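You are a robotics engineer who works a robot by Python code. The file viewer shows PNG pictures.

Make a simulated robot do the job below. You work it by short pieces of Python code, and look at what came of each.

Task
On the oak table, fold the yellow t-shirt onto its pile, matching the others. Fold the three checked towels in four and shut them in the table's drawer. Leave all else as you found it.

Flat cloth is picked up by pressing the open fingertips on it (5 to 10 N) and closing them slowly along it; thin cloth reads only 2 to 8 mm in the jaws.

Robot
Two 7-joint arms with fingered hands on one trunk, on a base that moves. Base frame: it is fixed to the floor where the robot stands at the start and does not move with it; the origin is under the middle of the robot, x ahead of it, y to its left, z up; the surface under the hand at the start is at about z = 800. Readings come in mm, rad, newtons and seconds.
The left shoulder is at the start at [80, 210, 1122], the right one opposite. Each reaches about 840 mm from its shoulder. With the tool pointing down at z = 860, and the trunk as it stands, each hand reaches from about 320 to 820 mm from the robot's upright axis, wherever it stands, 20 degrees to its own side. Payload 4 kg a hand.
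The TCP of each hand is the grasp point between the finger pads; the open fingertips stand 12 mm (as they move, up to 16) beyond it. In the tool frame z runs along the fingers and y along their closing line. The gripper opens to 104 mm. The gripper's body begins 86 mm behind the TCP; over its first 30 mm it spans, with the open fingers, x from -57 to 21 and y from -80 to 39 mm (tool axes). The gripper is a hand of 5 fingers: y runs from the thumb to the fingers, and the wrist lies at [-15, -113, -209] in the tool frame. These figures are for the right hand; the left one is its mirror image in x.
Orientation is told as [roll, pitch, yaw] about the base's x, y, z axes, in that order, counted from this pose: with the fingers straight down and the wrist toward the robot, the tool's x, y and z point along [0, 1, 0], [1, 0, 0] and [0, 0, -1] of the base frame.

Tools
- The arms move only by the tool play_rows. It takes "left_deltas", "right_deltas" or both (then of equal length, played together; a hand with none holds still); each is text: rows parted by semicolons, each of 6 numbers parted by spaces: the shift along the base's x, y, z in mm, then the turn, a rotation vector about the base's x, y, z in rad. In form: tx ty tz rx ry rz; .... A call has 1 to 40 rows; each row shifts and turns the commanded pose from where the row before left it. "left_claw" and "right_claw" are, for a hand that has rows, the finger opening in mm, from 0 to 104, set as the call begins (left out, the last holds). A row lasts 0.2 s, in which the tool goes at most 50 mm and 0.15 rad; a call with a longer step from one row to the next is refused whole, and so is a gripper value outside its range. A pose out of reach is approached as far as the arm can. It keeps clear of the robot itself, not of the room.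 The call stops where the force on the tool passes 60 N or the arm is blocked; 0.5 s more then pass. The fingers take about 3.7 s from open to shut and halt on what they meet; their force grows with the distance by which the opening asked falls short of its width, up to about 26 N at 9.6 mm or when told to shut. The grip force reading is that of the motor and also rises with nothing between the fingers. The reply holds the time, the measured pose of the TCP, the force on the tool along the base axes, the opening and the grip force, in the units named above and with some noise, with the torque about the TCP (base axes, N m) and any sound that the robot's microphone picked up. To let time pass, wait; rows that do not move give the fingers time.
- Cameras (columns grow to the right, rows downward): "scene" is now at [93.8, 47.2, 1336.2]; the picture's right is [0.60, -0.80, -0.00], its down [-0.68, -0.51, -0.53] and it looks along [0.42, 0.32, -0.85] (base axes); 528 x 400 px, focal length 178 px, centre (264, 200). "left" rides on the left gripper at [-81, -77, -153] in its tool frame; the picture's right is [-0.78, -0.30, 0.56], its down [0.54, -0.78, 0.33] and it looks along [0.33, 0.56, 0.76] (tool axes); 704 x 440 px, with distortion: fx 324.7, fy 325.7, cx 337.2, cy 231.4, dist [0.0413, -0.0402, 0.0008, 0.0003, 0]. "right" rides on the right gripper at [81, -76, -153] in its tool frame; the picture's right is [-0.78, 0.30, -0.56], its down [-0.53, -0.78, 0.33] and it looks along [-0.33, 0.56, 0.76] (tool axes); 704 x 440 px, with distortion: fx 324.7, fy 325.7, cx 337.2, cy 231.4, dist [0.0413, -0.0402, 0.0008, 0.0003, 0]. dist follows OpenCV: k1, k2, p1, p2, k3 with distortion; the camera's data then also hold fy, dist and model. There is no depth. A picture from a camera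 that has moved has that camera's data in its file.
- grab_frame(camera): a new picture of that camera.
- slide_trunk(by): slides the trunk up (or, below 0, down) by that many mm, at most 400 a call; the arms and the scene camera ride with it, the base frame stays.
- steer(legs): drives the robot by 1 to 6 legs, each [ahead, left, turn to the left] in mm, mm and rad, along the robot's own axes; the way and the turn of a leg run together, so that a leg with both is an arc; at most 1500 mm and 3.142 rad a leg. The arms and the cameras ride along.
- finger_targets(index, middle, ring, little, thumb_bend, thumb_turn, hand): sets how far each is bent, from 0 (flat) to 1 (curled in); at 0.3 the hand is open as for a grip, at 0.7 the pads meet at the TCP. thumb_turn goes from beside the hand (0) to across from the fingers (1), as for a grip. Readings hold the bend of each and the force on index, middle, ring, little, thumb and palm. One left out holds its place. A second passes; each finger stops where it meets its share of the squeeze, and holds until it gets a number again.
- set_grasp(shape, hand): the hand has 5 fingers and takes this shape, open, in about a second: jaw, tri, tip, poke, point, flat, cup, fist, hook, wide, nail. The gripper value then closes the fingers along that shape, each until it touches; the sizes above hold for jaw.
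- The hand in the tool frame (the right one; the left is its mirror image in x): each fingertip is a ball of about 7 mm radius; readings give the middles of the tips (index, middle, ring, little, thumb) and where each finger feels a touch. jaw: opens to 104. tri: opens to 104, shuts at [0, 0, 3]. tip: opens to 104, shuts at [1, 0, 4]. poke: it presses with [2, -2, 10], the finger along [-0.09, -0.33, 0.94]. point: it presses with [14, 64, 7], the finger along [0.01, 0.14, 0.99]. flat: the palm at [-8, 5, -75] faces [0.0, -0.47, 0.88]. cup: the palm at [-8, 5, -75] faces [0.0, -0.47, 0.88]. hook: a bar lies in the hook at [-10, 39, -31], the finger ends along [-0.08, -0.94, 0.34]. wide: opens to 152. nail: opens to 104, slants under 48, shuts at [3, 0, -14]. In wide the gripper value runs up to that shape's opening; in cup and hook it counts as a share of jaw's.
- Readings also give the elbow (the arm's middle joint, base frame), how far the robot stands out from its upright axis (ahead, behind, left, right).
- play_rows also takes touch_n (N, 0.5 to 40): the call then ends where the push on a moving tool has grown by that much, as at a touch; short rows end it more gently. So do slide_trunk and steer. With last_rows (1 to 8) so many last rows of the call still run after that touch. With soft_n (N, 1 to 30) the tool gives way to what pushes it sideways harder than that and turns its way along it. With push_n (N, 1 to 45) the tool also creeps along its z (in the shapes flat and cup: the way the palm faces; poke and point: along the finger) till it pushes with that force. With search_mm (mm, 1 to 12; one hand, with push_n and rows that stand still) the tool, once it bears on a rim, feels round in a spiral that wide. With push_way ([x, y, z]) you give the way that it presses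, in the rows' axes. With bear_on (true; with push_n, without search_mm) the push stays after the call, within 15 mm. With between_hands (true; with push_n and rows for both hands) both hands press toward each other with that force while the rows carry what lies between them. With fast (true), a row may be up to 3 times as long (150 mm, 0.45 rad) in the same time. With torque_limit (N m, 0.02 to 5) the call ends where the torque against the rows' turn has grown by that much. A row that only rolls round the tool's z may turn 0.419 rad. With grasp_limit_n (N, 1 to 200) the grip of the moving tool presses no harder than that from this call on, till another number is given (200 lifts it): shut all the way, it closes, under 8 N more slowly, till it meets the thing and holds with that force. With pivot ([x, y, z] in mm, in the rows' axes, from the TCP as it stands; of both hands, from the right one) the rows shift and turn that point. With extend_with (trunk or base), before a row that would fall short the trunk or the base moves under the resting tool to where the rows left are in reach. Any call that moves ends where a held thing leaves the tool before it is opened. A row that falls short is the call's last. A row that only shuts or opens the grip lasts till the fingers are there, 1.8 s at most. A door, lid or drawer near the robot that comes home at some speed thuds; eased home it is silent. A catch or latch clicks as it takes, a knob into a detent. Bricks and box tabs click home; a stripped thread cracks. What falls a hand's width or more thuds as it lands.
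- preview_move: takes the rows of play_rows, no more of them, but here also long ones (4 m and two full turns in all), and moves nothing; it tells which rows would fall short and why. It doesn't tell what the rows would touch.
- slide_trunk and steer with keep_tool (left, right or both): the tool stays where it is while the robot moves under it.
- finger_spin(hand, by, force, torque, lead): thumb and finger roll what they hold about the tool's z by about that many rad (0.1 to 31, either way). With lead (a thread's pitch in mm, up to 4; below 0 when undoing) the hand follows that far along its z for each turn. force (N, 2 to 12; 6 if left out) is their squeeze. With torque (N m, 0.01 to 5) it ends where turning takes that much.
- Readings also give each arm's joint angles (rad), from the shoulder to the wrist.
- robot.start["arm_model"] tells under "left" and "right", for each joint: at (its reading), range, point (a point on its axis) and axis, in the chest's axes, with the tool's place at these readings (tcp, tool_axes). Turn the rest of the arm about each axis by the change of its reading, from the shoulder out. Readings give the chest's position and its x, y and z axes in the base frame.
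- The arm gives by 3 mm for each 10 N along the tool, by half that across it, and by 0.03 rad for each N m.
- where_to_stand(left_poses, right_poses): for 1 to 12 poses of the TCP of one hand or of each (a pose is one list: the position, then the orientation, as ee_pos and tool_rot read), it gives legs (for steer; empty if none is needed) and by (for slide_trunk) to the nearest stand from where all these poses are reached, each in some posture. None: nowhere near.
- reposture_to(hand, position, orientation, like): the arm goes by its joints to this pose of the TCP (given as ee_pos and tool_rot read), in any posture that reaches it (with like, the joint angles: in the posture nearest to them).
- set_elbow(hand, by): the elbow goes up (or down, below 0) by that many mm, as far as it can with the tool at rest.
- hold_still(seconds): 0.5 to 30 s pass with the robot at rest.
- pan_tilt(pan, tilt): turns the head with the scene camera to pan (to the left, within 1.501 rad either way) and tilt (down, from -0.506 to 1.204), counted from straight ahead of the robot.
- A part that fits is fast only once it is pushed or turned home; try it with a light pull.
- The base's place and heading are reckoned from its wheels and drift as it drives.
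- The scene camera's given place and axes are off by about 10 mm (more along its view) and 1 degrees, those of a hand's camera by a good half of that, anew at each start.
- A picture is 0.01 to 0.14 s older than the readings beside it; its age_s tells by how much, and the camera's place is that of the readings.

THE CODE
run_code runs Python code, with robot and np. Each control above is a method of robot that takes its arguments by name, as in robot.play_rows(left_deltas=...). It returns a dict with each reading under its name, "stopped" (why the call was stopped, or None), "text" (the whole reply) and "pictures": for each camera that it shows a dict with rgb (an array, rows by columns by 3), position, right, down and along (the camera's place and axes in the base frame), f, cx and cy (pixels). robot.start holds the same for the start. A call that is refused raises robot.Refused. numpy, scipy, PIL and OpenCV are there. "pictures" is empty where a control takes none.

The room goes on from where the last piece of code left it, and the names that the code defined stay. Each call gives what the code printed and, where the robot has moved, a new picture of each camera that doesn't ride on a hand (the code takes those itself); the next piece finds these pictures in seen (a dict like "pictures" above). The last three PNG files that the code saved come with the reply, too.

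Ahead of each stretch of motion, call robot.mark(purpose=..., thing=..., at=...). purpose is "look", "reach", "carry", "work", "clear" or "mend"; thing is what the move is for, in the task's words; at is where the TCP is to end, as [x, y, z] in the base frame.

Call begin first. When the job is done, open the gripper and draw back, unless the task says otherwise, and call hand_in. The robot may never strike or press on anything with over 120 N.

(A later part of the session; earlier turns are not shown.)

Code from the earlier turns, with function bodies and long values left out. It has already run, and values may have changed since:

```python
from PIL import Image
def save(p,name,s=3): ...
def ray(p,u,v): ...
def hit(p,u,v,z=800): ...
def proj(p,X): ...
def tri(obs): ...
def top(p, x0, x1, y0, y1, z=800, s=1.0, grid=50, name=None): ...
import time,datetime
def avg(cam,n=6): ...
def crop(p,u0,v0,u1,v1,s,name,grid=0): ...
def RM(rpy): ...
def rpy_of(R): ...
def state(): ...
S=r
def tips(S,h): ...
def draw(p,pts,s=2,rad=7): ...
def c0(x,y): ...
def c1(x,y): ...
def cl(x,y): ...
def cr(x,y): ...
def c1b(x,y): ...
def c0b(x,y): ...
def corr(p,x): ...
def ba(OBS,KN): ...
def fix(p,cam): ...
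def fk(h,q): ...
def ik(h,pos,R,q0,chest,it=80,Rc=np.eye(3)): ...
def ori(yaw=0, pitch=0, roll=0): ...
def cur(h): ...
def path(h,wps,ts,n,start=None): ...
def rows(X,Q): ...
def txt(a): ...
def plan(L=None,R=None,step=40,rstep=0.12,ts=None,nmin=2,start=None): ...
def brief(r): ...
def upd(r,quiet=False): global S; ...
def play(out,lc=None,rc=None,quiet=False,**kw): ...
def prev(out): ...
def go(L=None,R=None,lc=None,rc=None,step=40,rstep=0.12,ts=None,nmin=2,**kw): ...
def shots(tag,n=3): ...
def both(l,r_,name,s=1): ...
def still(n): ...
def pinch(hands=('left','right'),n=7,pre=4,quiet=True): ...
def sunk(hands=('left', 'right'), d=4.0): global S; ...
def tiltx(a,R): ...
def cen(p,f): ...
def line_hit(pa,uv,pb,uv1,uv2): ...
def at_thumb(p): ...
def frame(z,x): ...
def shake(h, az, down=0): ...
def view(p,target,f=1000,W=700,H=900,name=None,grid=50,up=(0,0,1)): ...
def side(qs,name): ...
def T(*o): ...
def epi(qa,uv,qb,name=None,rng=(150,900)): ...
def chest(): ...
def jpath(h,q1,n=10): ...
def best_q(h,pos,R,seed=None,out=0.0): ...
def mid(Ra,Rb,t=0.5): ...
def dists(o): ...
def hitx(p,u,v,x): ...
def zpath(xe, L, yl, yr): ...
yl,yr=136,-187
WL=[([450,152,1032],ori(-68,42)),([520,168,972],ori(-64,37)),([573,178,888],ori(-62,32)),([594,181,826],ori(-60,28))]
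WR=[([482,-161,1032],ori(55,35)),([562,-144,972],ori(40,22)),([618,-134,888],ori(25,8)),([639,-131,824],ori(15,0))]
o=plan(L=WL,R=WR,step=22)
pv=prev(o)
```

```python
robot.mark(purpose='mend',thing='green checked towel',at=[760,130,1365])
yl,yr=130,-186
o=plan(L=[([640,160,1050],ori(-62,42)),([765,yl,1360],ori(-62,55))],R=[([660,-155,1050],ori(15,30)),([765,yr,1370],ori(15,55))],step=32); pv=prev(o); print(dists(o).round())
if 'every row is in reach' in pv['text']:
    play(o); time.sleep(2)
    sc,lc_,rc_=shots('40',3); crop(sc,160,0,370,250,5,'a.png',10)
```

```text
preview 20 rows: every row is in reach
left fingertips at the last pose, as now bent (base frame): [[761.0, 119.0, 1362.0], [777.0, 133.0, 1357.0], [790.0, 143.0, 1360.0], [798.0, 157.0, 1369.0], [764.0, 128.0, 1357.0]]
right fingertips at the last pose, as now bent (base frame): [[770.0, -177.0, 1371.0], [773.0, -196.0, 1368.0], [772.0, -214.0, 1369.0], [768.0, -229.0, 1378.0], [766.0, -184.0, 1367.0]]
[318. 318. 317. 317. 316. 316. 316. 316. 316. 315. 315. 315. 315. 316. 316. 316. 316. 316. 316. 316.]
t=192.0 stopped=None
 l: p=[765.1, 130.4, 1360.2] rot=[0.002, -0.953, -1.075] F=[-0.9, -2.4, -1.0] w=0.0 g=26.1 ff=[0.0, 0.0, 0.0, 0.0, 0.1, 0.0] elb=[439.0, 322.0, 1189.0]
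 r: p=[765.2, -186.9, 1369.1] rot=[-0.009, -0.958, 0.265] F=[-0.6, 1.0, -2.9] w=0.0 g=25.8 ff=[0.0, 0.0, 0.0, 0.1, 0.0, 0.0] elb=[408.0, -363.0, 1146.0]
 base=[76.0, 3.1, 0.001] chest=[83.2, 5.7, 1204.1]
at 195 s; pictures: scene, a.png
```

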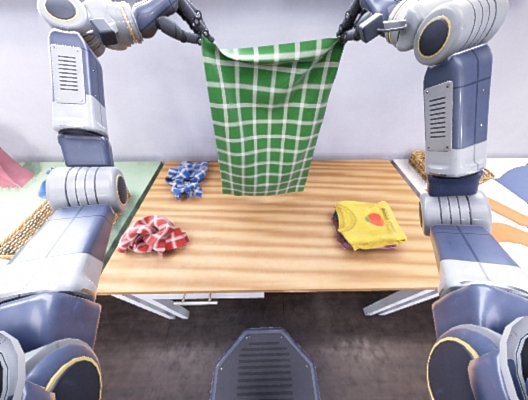

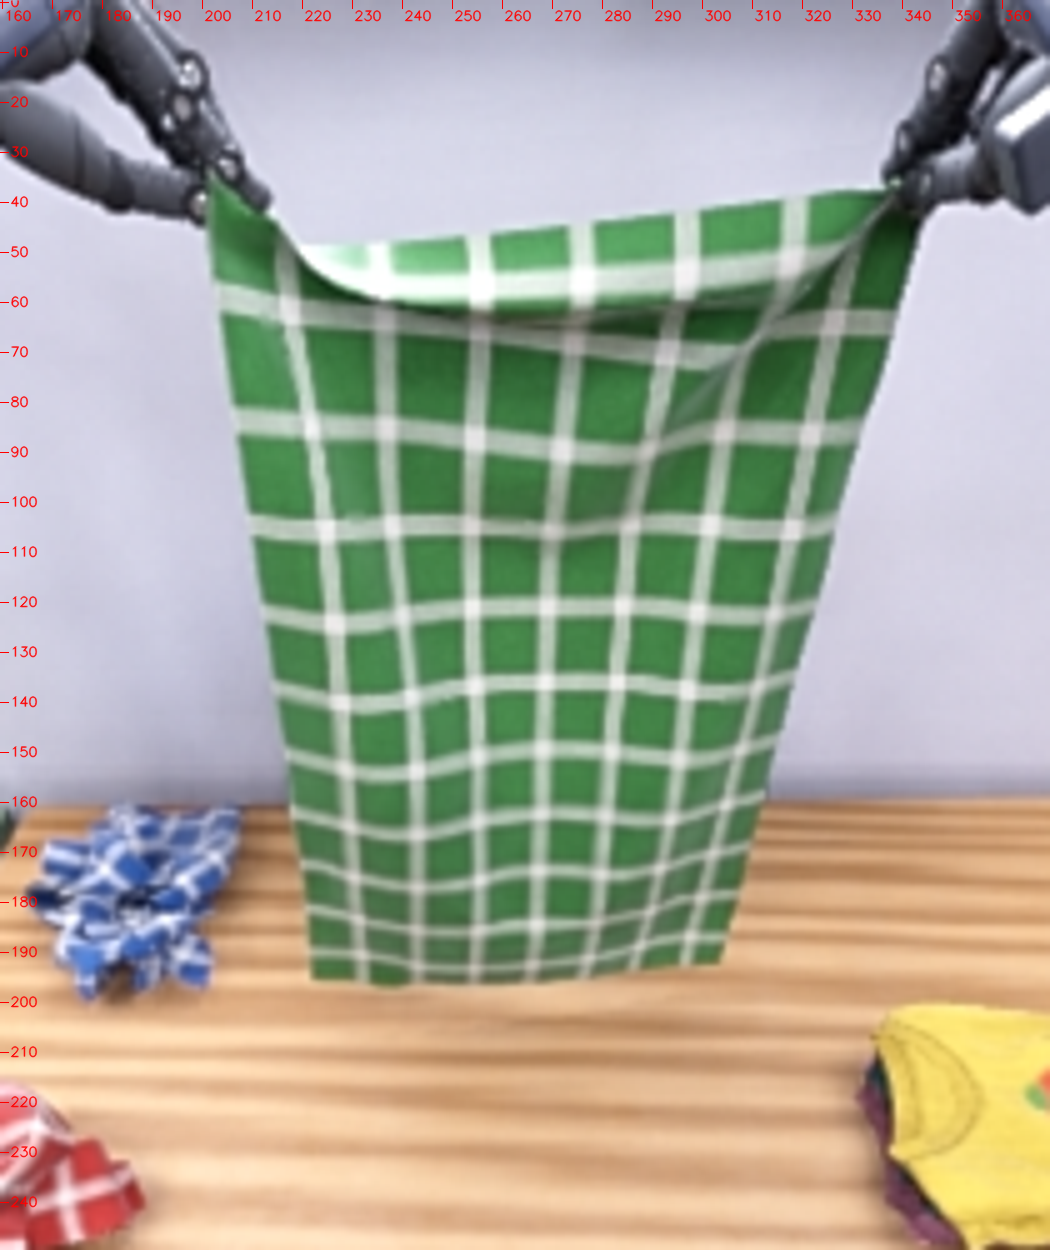

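```python
robot.mark(purpose='work',thing='green checked towel',at=[403,yl,1052])
A=[(715,1338,0.1),(622,1298,.35),(545,1245,.6),(468,1160,.85),(403,1052,1)]
WL=[([x,yl,z-5*(1-f)],ori(-62-10*f,55-10*f)) for x,z,f in A]; WR=[([x,yr,z+5*(1-f)],ori(15+48*f,55-10*f)) for x,z,f in A]
o=plan(L=WL,R=WR,step=24); pv=prev(o)
if 'every row is in reach' in pv['text']:
    play(o)
    sc,lc_,rc_=shots('41',3); both(lc_,rc_,'b.png'); top(sc,330,830,-330,330,z=801,s=2,name='a.png')
```

```text
preview 23 rows: every row is in reach
left fingertips at the last pose, as now bent (base frame): [[398.0, 120.0, 1052.0], [414.0, 132.0, 1048.0], [430.0, 138.0, 1052.0], [441.0, 149.0, 1062.0], [401.0, 128.0, 1048.0]]
right fingertips at the last pose, as now bent (base frame): [[399.0, -175.0, 1052.0], [415.0, -187.0, 1050.0], [428.0, -199.0, 1052.0], [438.0, -211.0, 1062.0], [402.0, -186.0, 1049.0]]
t=199.6 stopped=None
 l: p=[402.6, 130.1, 1051.9] rot=[-0.002, -0.791, -1.257] F=[-1.6, -2.5, -0.7] w=0.0 g=26.1 ff=[0.1, 0.1, 0.1, 0.0, 0.0, 0.1] elb=[168.0, 239.0, 904.0]
 r: p=[402.3, -185.5, 1052.1] rot=[0.004, -0.785, 1.096] F=[-1.4, 1.7, 0.8] w=0.0 g=26.5 ff=[0.0, 0.0, 0.0, 0.0, 0.0, 0.1] elb=[164.0, -244.0, 906.0]
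 base=[76.0, 3.1, 0.001] chest=[80.4, 5.6, 1204.0]
at 200 s; pictures: scene, b.png, a.png
```

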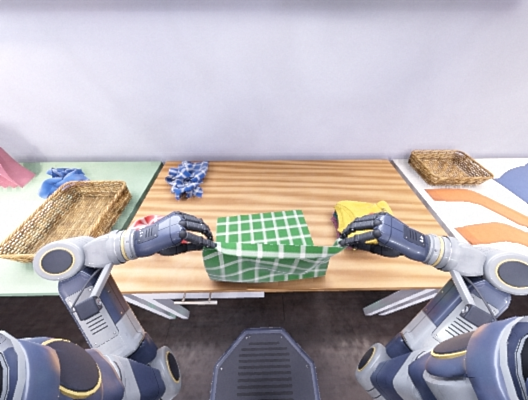

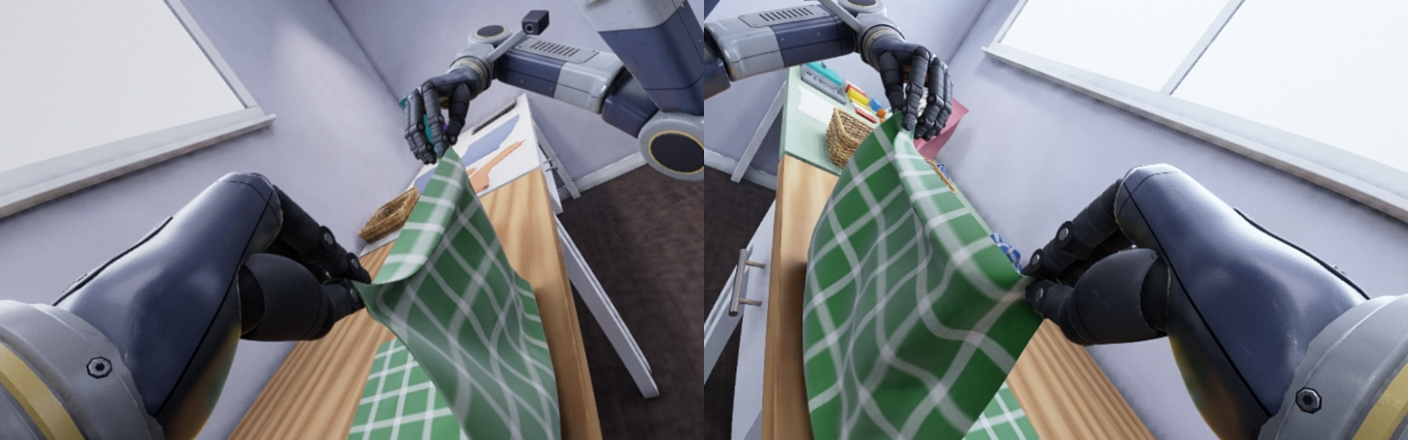

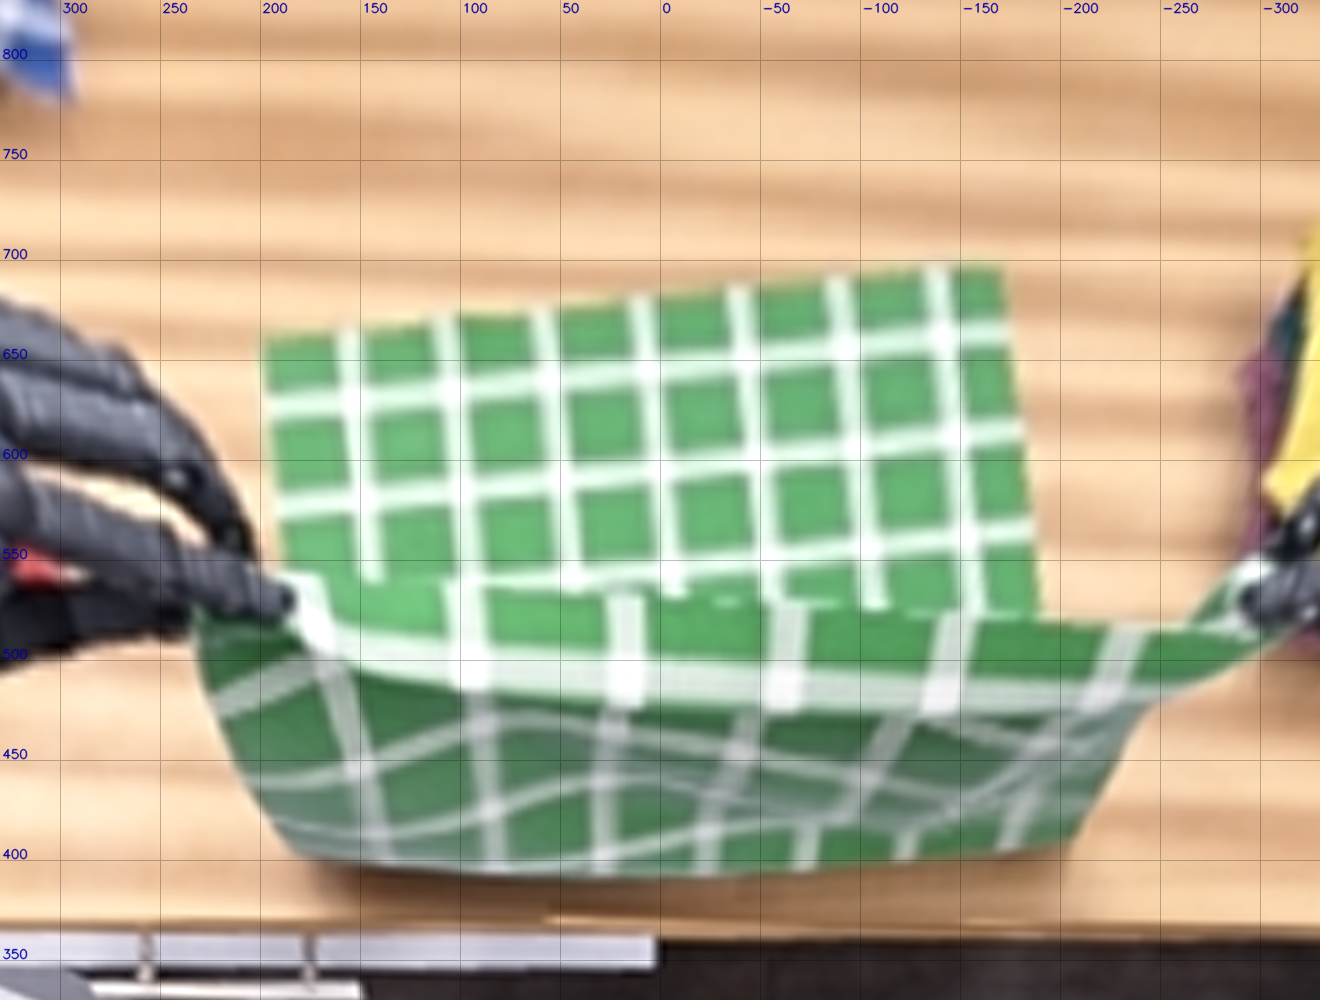

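```python
robot.mark(purpose='work',thing='green checked towel',at=[631,169,825])
WL=[([378,140,1022],ori(-72,45)),([452,150,950],ori(-68,40)),([545,160,866],ori(-64,33)),([598,166,834],ori(-62,30)),([631,169,826],ori(-60,28))]
WR=[([403,-174,1038],ori(63,45)),([485,-164,958],ori(52,35)),([580,-154,868],ori(32,15)),([632,-148,833],ori(20,4)),([664,-144,824],ori(15,0))]
o=plan(L=WL,R=WR,step=20); pv=prev(o); print(dists(o).round())
if 'every row is in reach' in pv['text']:
    play(o)
    sc,lc_,rc_=shots('42',3); both(lc_,rc_,'b.png'); top(sc,300,800,-330,330,z=804,s=2,name='a.png')
    Image.fromarray(np.hstack([top(lc_,480,760,-20,260,z=803,s=2.5),top(rc_,480,760,-230,50,z=803,s=2.5)])).save('c.png')
```

```text
preview 26 rows: every row is in reach
left fingertips at the last pose, as now bent (base frame): [[628.0, 158.0, 824.0], [642.0, 174.0, 821.0], [656.0, 182.0, 826.0], [666.0, 192.0, 837.0], [629.0, 168.0, 822.0]]
right fingertips at the last pose, as now bent (base frame): [[667.0, -135.0, 819.0], [670.0, -154.0, 818.0], [671.0, -171.0, 824.0], [678.0, -184.0, 836.0], [663.0, -144.0, 822.0]]
[315. 315. 315. 315. 316. 316. 316. 316. 316. 316. 316. 316. 316. 316. 316. 316. 316. 316. 316. 316. 316. 316. 315. 315. 315. 315.]
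t=206.2 stopped=None
 l: p=[631.2, 168.3, 825.3] rot=[0.0, -0.49, -1.049] F=[-1.0, -1.7, -0.2] w=0.0 g=25.9 ff=[0.0, 0.0, 0.0, 0.0, 0.1, 0.0] elb=[248.0, 292.0, 928.0]
 r: p=[664.9, -143.7, 824.1] rot=[0.0, -0.003, 0.267] F=[-1.4, 1.0, -1.0] w=0.0 g=26.3 ff=[0.1, 0.0, 0.0, 0.0, 0.0, 0.0] elb=[286.0, -283.0, 943.0]
 base=[76.0, 3.1, 0.001] chest=[82.0, 5.9, 1204.3]
at 206 s; pictures: scene, b.png, a.png, c.png
```

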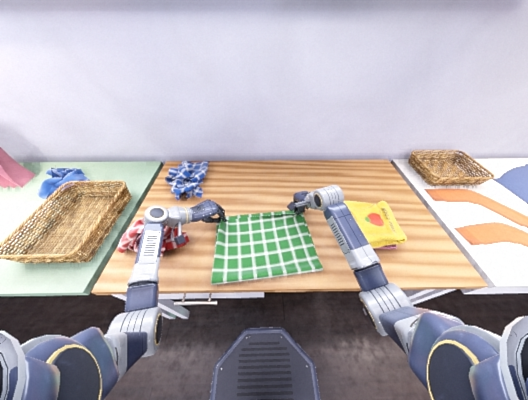

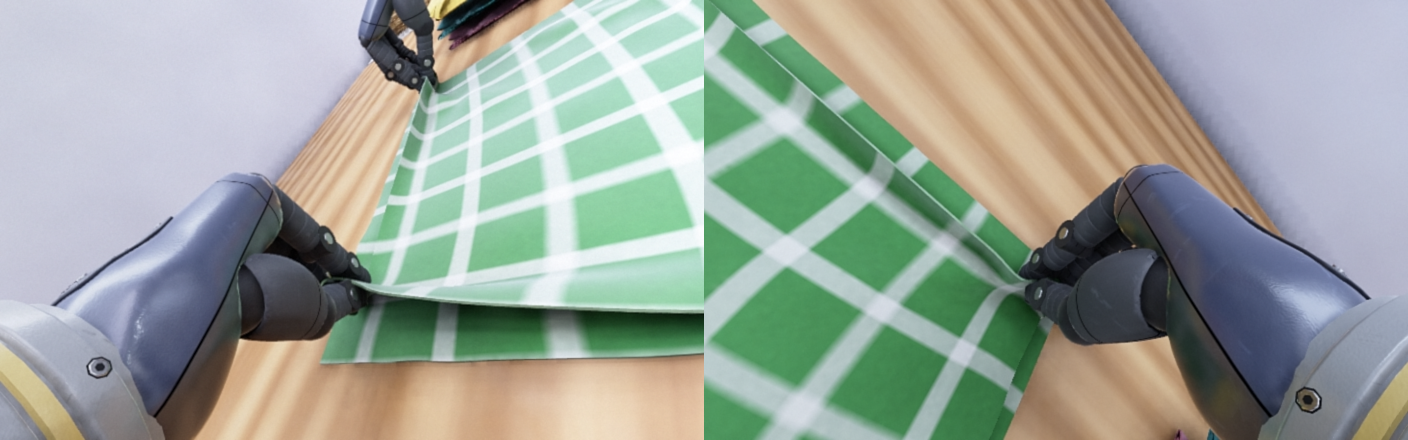

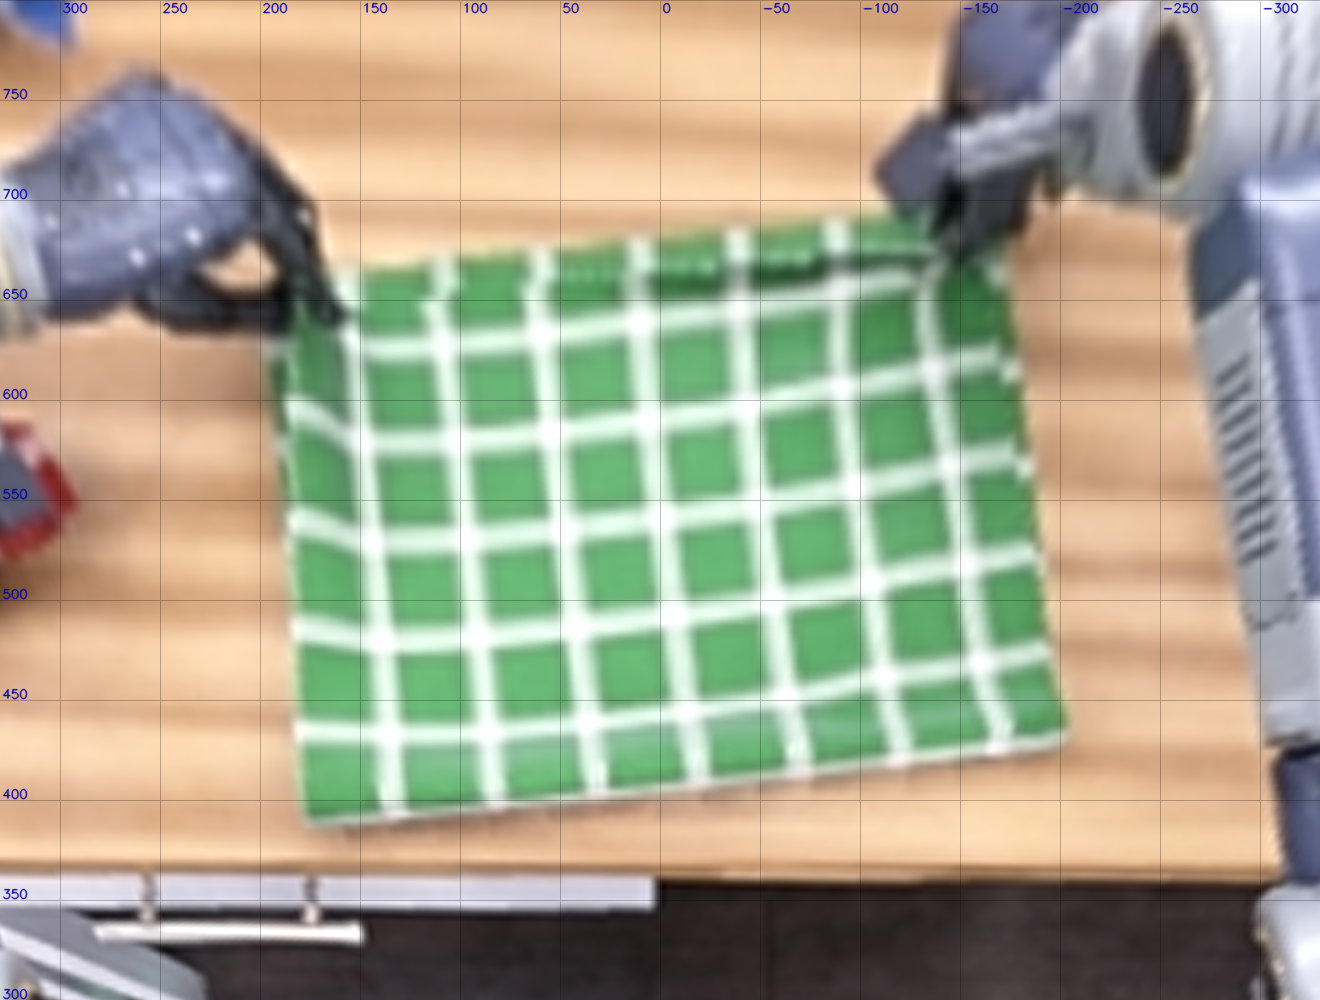

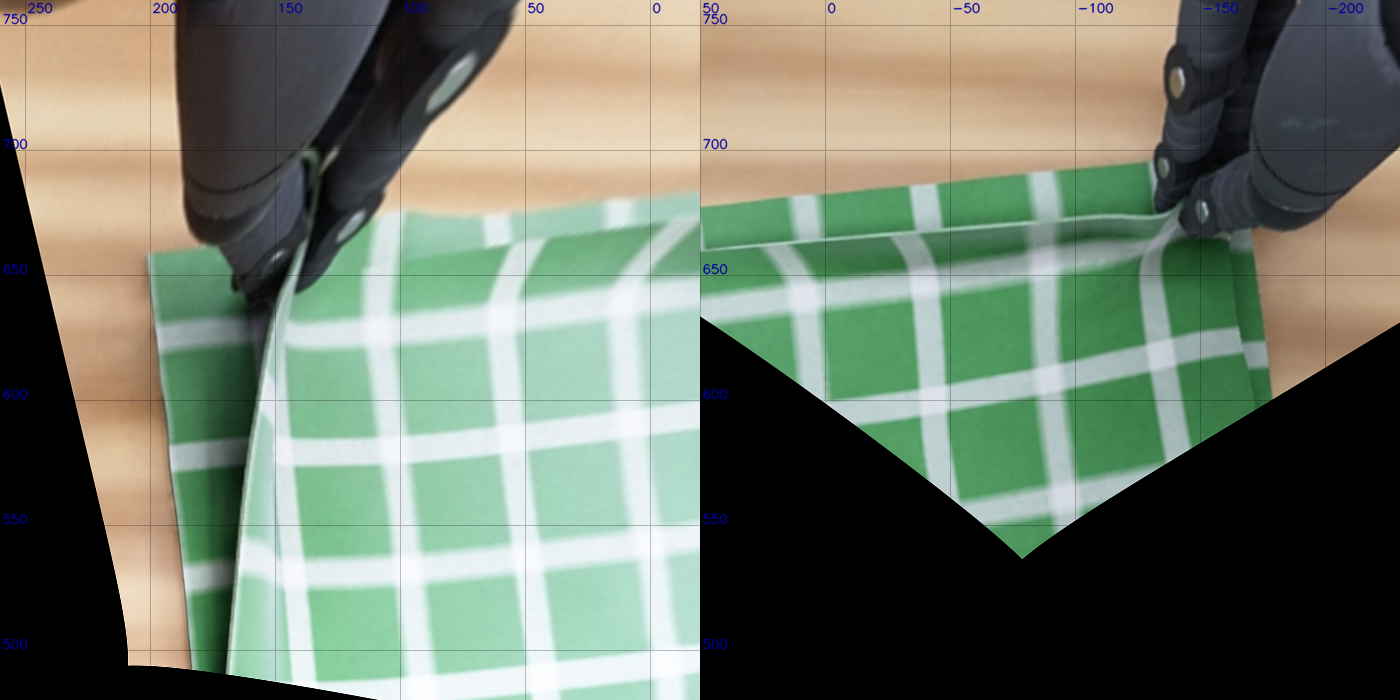

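```python
robot.mark(purpose='clear',thing='green checked towel',at=[530,195,930])
upd(robot.play_rows(left_deltas=still(1),right_deltas=still(1),left_claw=32,right_claw=32),True)
o=plan(L=[([640,198,840],ori(-60,28)),([620,215,900],ori(-40,35)),([530,195,930],ori(0,50))],R=[([690,-152,836],ori(15,0)),([690,-165,900],ori(20,5)),([640,-220,960],ori(40,15))],step=32); pv=prev(o)
if 'every row is in reach' in pv['text']:
    play(o)
    sc,lc_,rc_=shots('43',3); top(sc,300,800,-330,330,z=803,s=2,name='a.png')
    robot.mark(purpose='reach',thing='drawer',at=[285,240,930])
    upd(robot.steer(legs=[[-246,45,0]]))
    upd(robot.pan_tilt(pan=0.15,tilt=1.0),True)
    sc,lc_,rc_=shots('44',3); both(lc_,rc_,'b.png'); save(sc,'c.png',2)
```

```text
preview 12 rows: every row is in reach
left fingertips at the last pose, as now bent (base frame): [[548.0, 189.0, 945.0], [549.0, 206.0, 946.0], [545.0, 223.0, 948.0], [537.0, 238.0, 957.0], [517.0, 195.0, 910.0]]
right fingertips at the last pose, as now bent (base frame): [[654.0, -200.0, 962.0], [665.0, -213.0, 962.0], [675.0, -226.0, 966.0], [684.0, -238.0, 978.0], [623.0, -234.0, 951.0]]
t=211.8 stopped=None
 l: p=[530.2, 194.8, 930.1] rot=[0.005, -0.869, -0.009] F=[-1.3, -0.5, 1.2] w=32.2 g=0.1 ff=[0.1, 0.1, 0.1, 0.0, 0.0, 0.1] elb=[2.0, 150.0, 956.0]
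 r: p=[640.2, -219.9, 960.6] rot=[-0.002, -0.258, 0.698] F=[0.5, 0.2, -0.5] w=32.6 g=0.1 ff=[0.1, 0.0, 0.0, 0.0, 0.0, 0.0] elb=[278.0, -335.0, 961.0]
 base=[76.0, 3.1, 0.001] chest=[80.8, 5.0, 1204.5]
t=213.8 stopped=None
 l: p=[284.7, 237.3, 928.6] rot=[0.005, -0.866, -0.017] F=[-1.2, 0.0, 0.4] w=32.2 g=0.1 ff=[0.0, 0.0, 0.1, 0.0, 0.0, 0.1] elb=[-246.0, 197.0, 956.0]
 r: p=[391.5, -178.6, 958.1] rot=[0.002, -0.257, 0.689] F=[-1.5, -0.3, 0.2] w=32.6 g=0.0 ff=[0.0, 0.0, 0.1, 0.0, 0.0, 0.0] elb=[25.0, -290.0, 961.0]
 base=[-173.0, 50.1, -0.006] chest=[-166.0, 50.8, 1204.5]
at 215 s; pictures: scene, a.png, b.png, c.png
```

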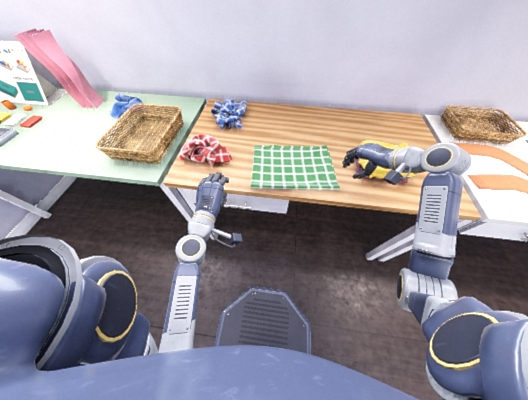

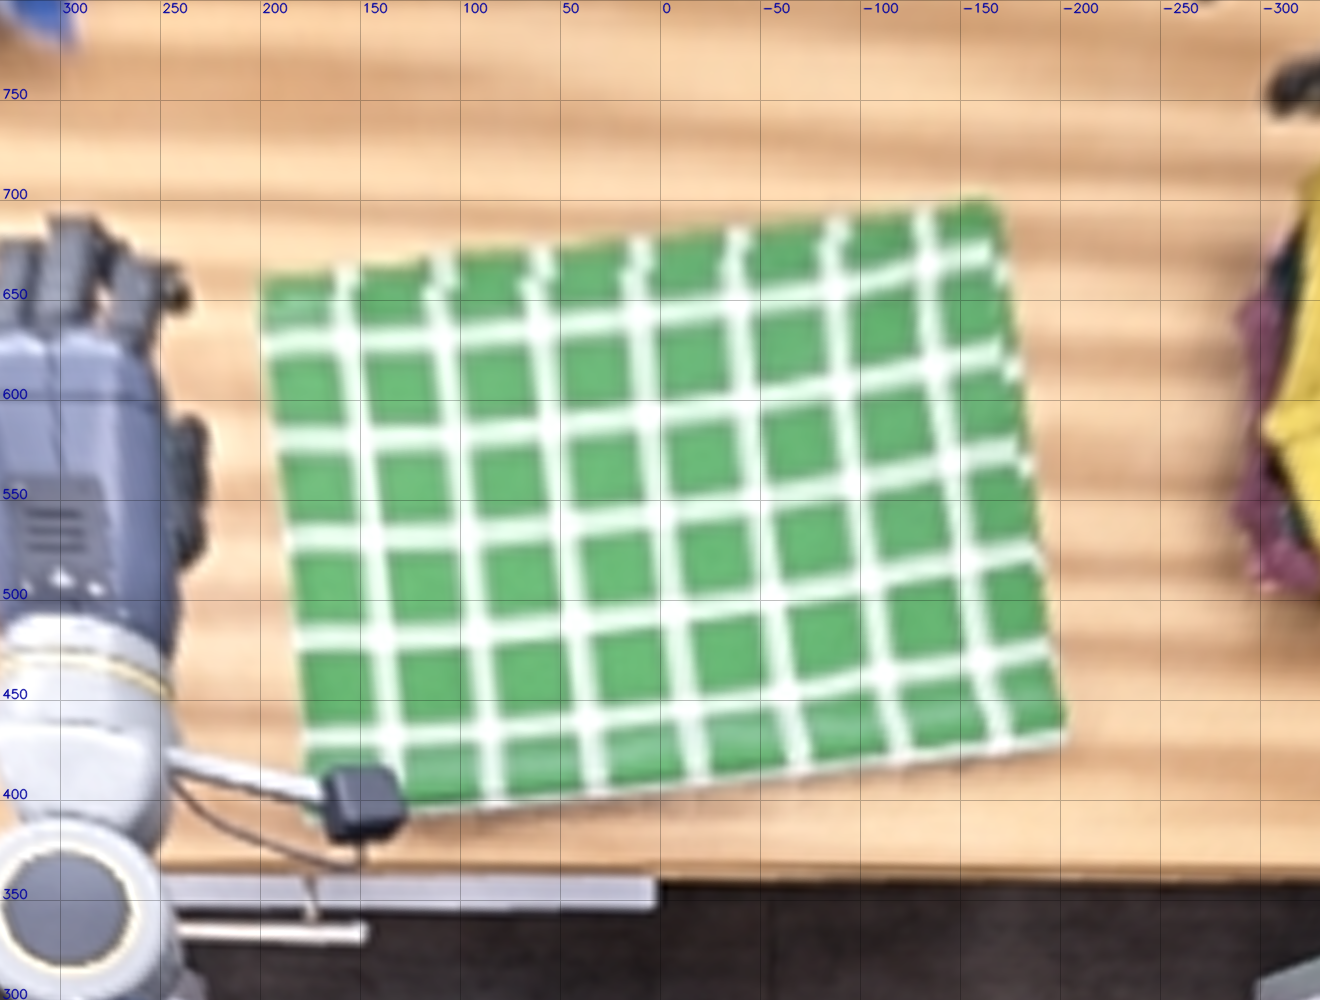

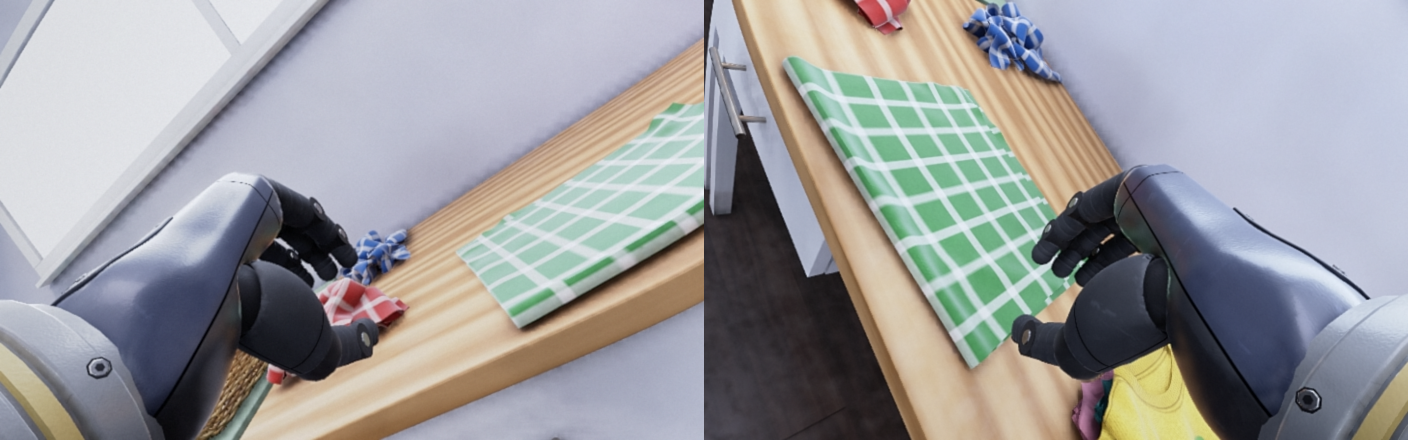

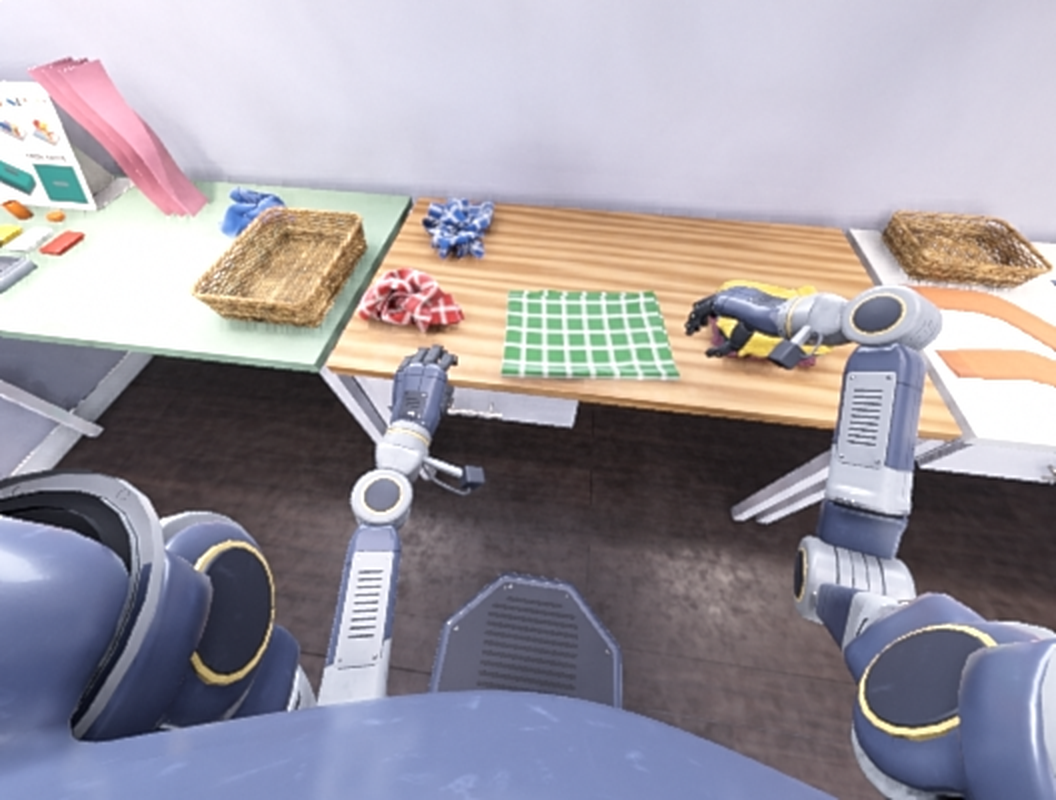

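```python
RH=ori(0,50); H=np.array([358,240,691.])
robot.mark(purpose='reach',thing='drawer',at=list(H))
W=[([280,240,790],RH),(H-RH[:,2]*55,RH)]
o=plan(L=W+[(H,RH),(H-[330,0,0],RH)],step=45); pv=prev(o)
go(L=W,lc=34,step=35)
sc,lc_,rc_=shots('45',3); crop(lc_,200,100,704,440,3,'a.png',20); crop(rc_,0,0,200,300,4,'b.png',20)
```

```text
preview 24 rows: every row is in reach
left fingertips at the last pose, as now bent (base frame): [[46.0, 234.0, 706.0], [47.0, 251.0, 707.0], [43.0, 268.0, 708.0], [35.0, 283.0, 718.0], [15.0, 240.0, 670.0]]
t=217.4 stopped=None
 l: p=[315.4, 240.3, 726.2] rot=[0.004, -0.871, -0.007] F=[-1.5, -0.3, 1.0] w=33.3 g=0.0 ff=[0.1, 0.0, 0.0, 0.0, 0.1, 0.1] elb=[-174.0, 320.0, 921.0]
 r: p=[388.1, -177.7, 960.3] rot=[-0.002, -0.258, 0.689] F=[-1.6, -1.1, -0.1] w=32.6 g=0.1 ff=[0.0, 0.0, 0.1, 0.1, 0.0, 0.0] elb=[25.0, -290.0, 960.0]
 base=[-173.4, 50.2, -0.006] chest=[-169.0, 51.9, 1204.2]
at 217 s; pictures: scene, a.png, b.png
```

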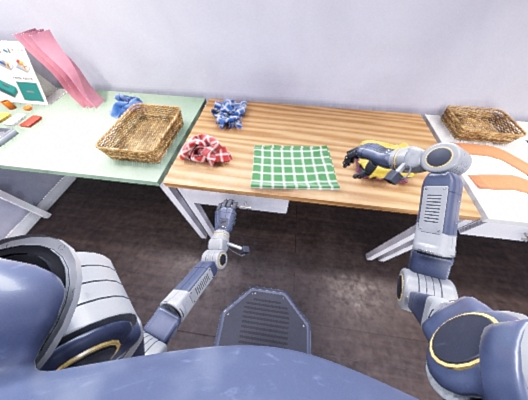

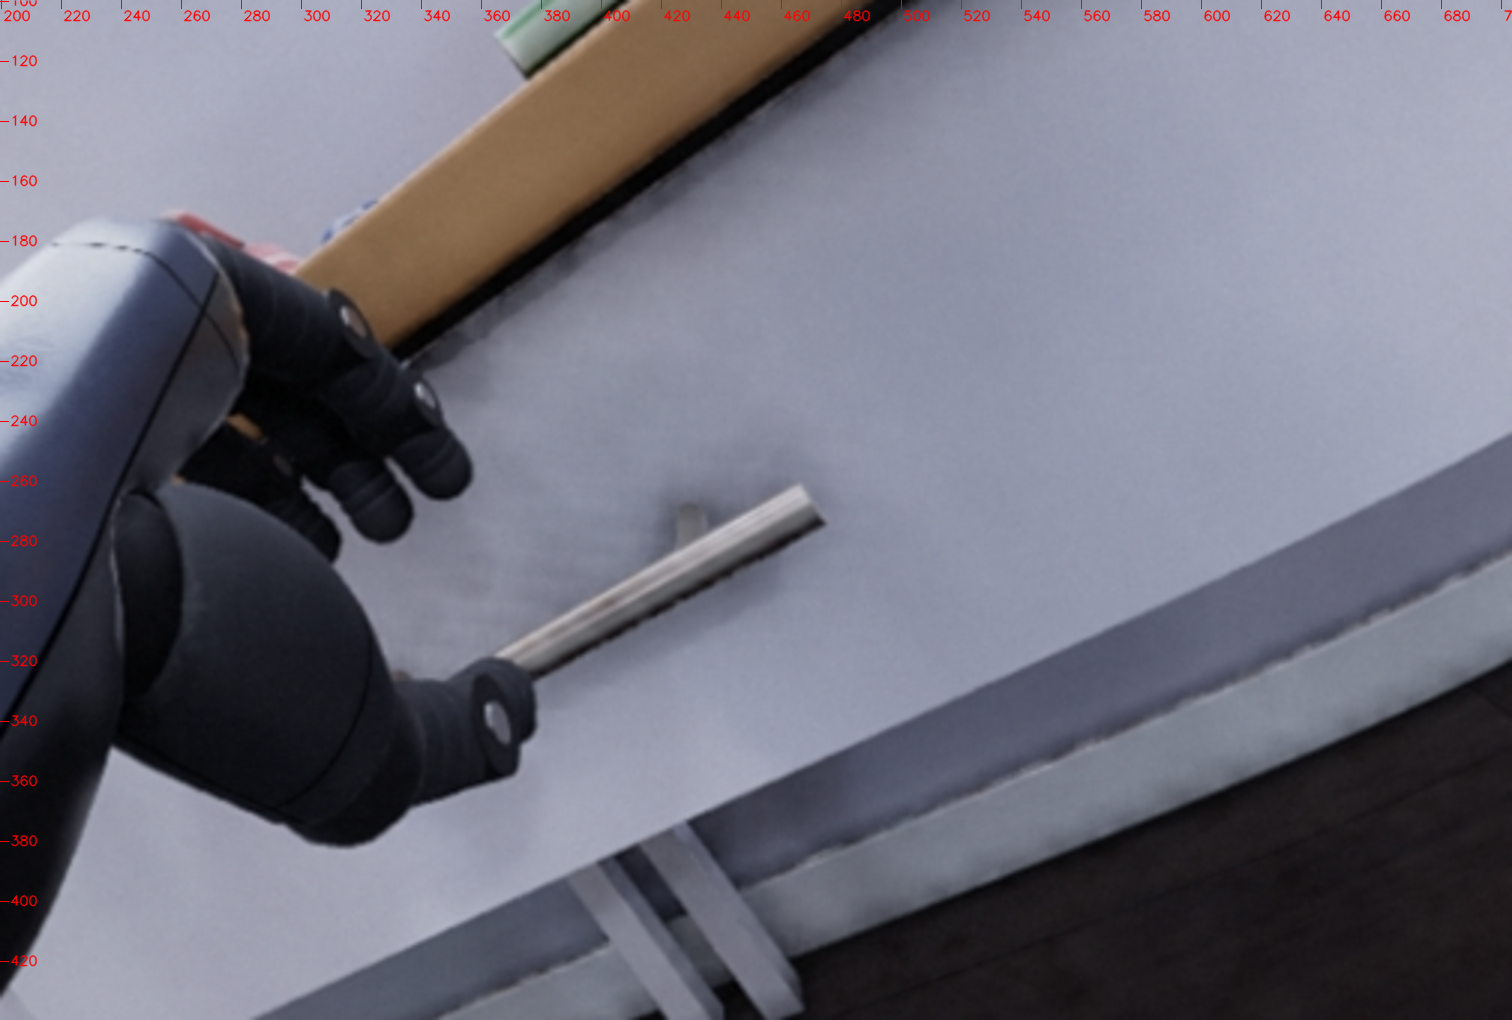

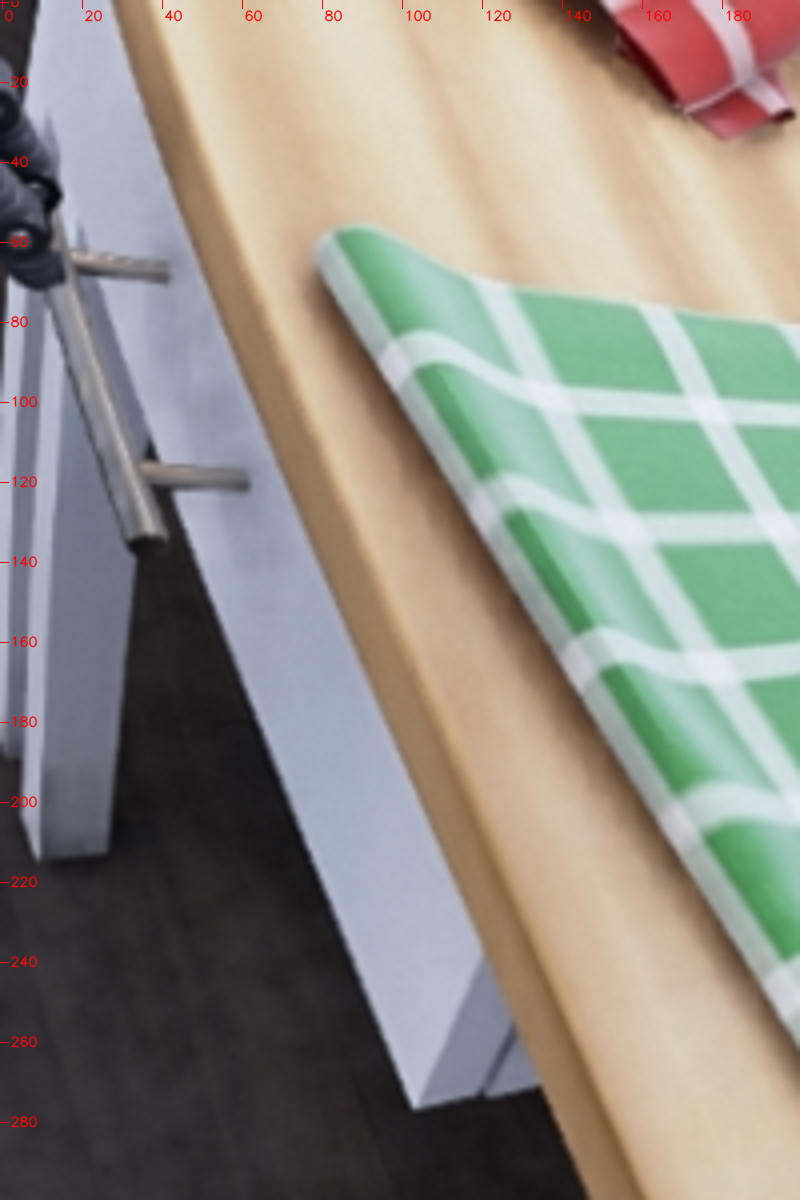

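```python
e1=T((lc_,470.5,267.5),(rc_,36.5,135)); p1=T((lc_,429.5,271),(rc_,61,119))
print('front lower right',hitx(rc_,102.5,276,p1[0]).round(), 'back of front',hit(rc_,120,273,hitx(rc_,102.5,276,p1[0])[2]).round())
print('table edge underside',hitx(lc_,420,150,366).round(),'drawer top',hitx(lc_,420,160,p1[0]).round())
print(hitx(lc_,371,322,e1[0]).round())
```

```text
[359.3 178.7 688.7] [0.3, 0.3]
[391.6 207.6 689.1] [0.0, 0.0]
front lower right [392.  11. 610.] back of front [412.   9. 610.]
table edge underside [366. 163. 770.] drawer top [392. 167. 764.]
[359. 259. 688.]
at 217 s; pictures: none, as the robot has not moved
```

```python
H=np.array([359.5,243,688.7])+RH[:,2]*4
go(L=[(H,RH)],step=16,quiet=True)
upd(robot.play_rows(left_deltas=still(2),left_claw=0))
l1=fix(avg('left',1),'l')
robot.mark(purpose='work',thing='drawer',at=list(H-[200,0,0]))
a=np.zeros((14,6)); a[:,0]=[-3,-6,-10,-14,-17,-18,-18,-18,-18,-18,-18,-17,-15,-10]
if S['left_grip_width']>4:
    upd(robot.play_rows(left_deltas=txt(a),soft_n=6))
sc,lc_,rc_=shots('46',2); both(l1,rc_,'a.png'); save(sc,'b.png',2)
```

```text
t=221.0 stopped=None
 l: p=[363.4, 243.8, 683.0] rot=[0.012, -0.873, -0.011] F=[0.8, -0.2, -0.4] w=0.0 g=26.2 ff=[10.7, 0.0, 3.1, 7.1, 24.1, 0.0] elb=[-118.0, 271.0, 905.0]
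 r: p=[388.9, -177.5, 960.0] rot=[-0.002, -0.256, 0.689] F=[-0.5, -0.3, -1.9] w=32.6 g=0.1 ff=[0.0, 0.1, 0.0, 0.0, 0.0, 0.1] elb=[24.0, -290.0, 960.0]
 base=[-171.3, 53.5, -0.007] chest=[-167.3, 52.2, 1204.0]
at 221 s; pictures: scene, a.png, b.png
```

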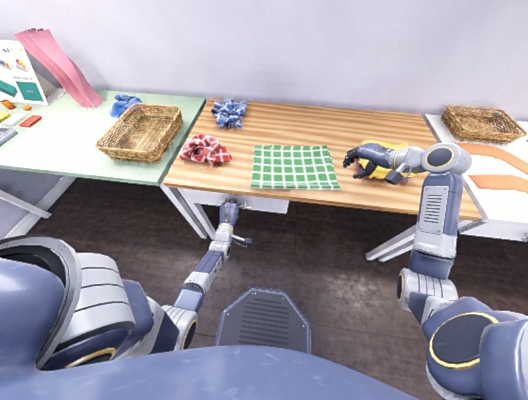

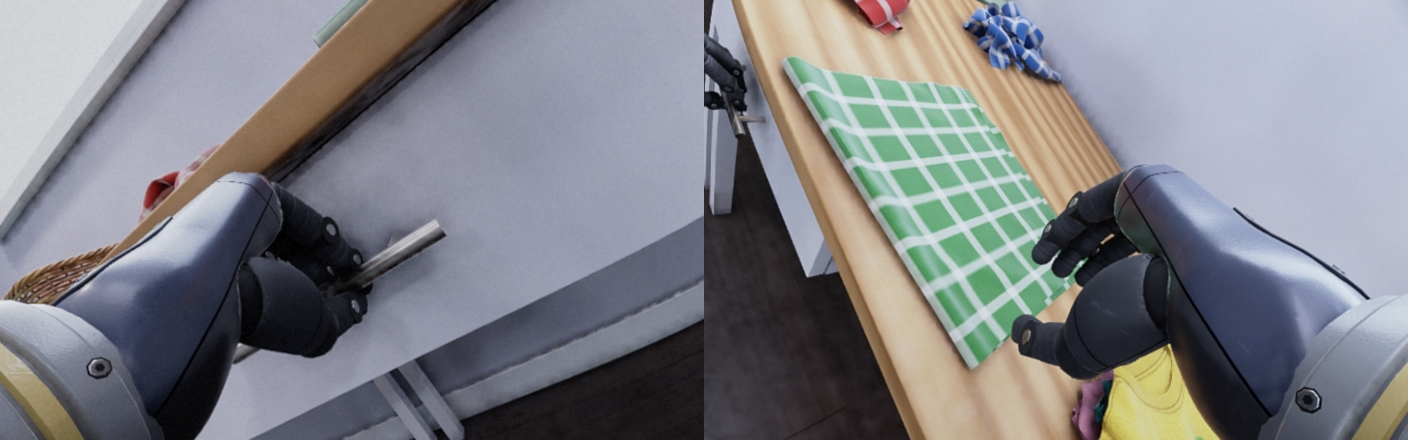

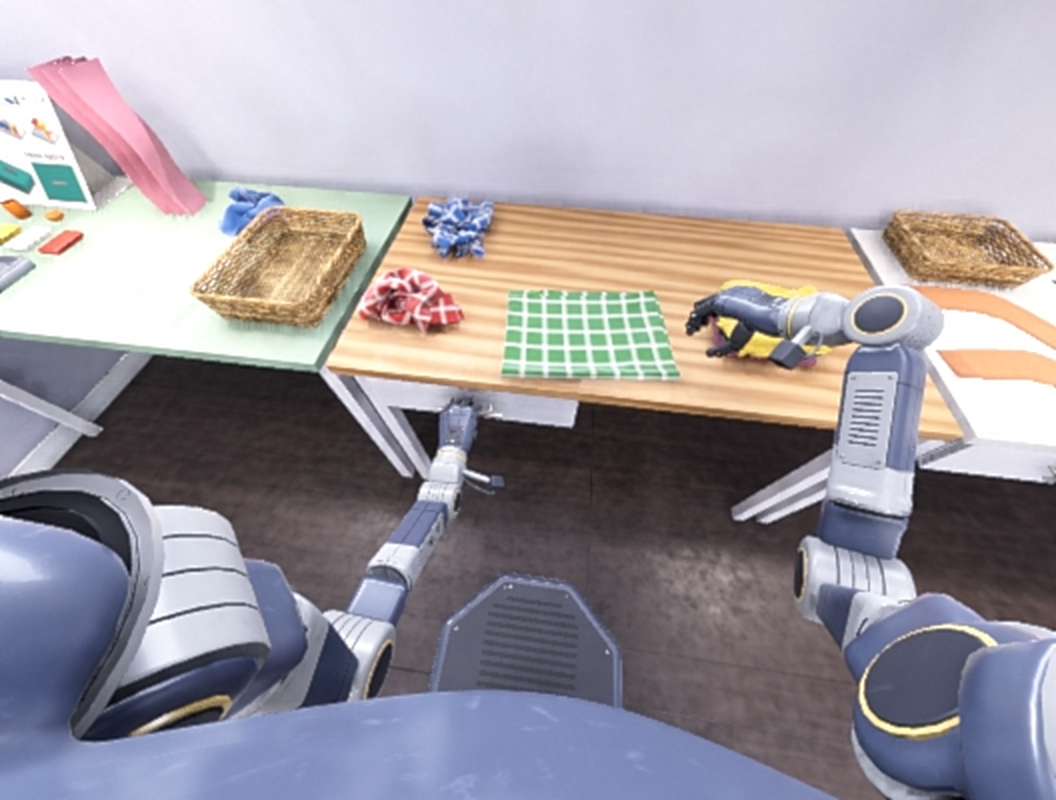

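```python
upd(robot.play_rows(left_deltas=txt(a),soft_n=6))
sc,lc_,rc_=shots('47',2); both(lc_,rc_,'a.png'); save(sc,'b.png',2)
```

```text
t=224.2 stopped=None
 l: p=[165.6, 244.1, 682.8] rot=[0.042, -0.873, -0.051] F=[4.1, 1.3, -5.0] w=0.0 g=25.2 ff=[12.4, 0.0, 3.2, 4.8, 25.8, 0.1] elb=[-239.9, 355.0, 961.0]
 r: p=[389.1, -177.4, 959.6] rot=[-0.002, -0.256, 0.689] F=[-1.0, 0.4, -2.0] w=32.6 g=0.0 ff=[0.0, 0.1, 0.1, 0.1, 0.0, 0.0] elb=[25.0, -290.0, 960.0]
 base=[-171.3, 53.5, -0.007] chest=[-167.9, 52.6, 1204.1]
at 224 s; pictures: scene, a.png, b.png
```

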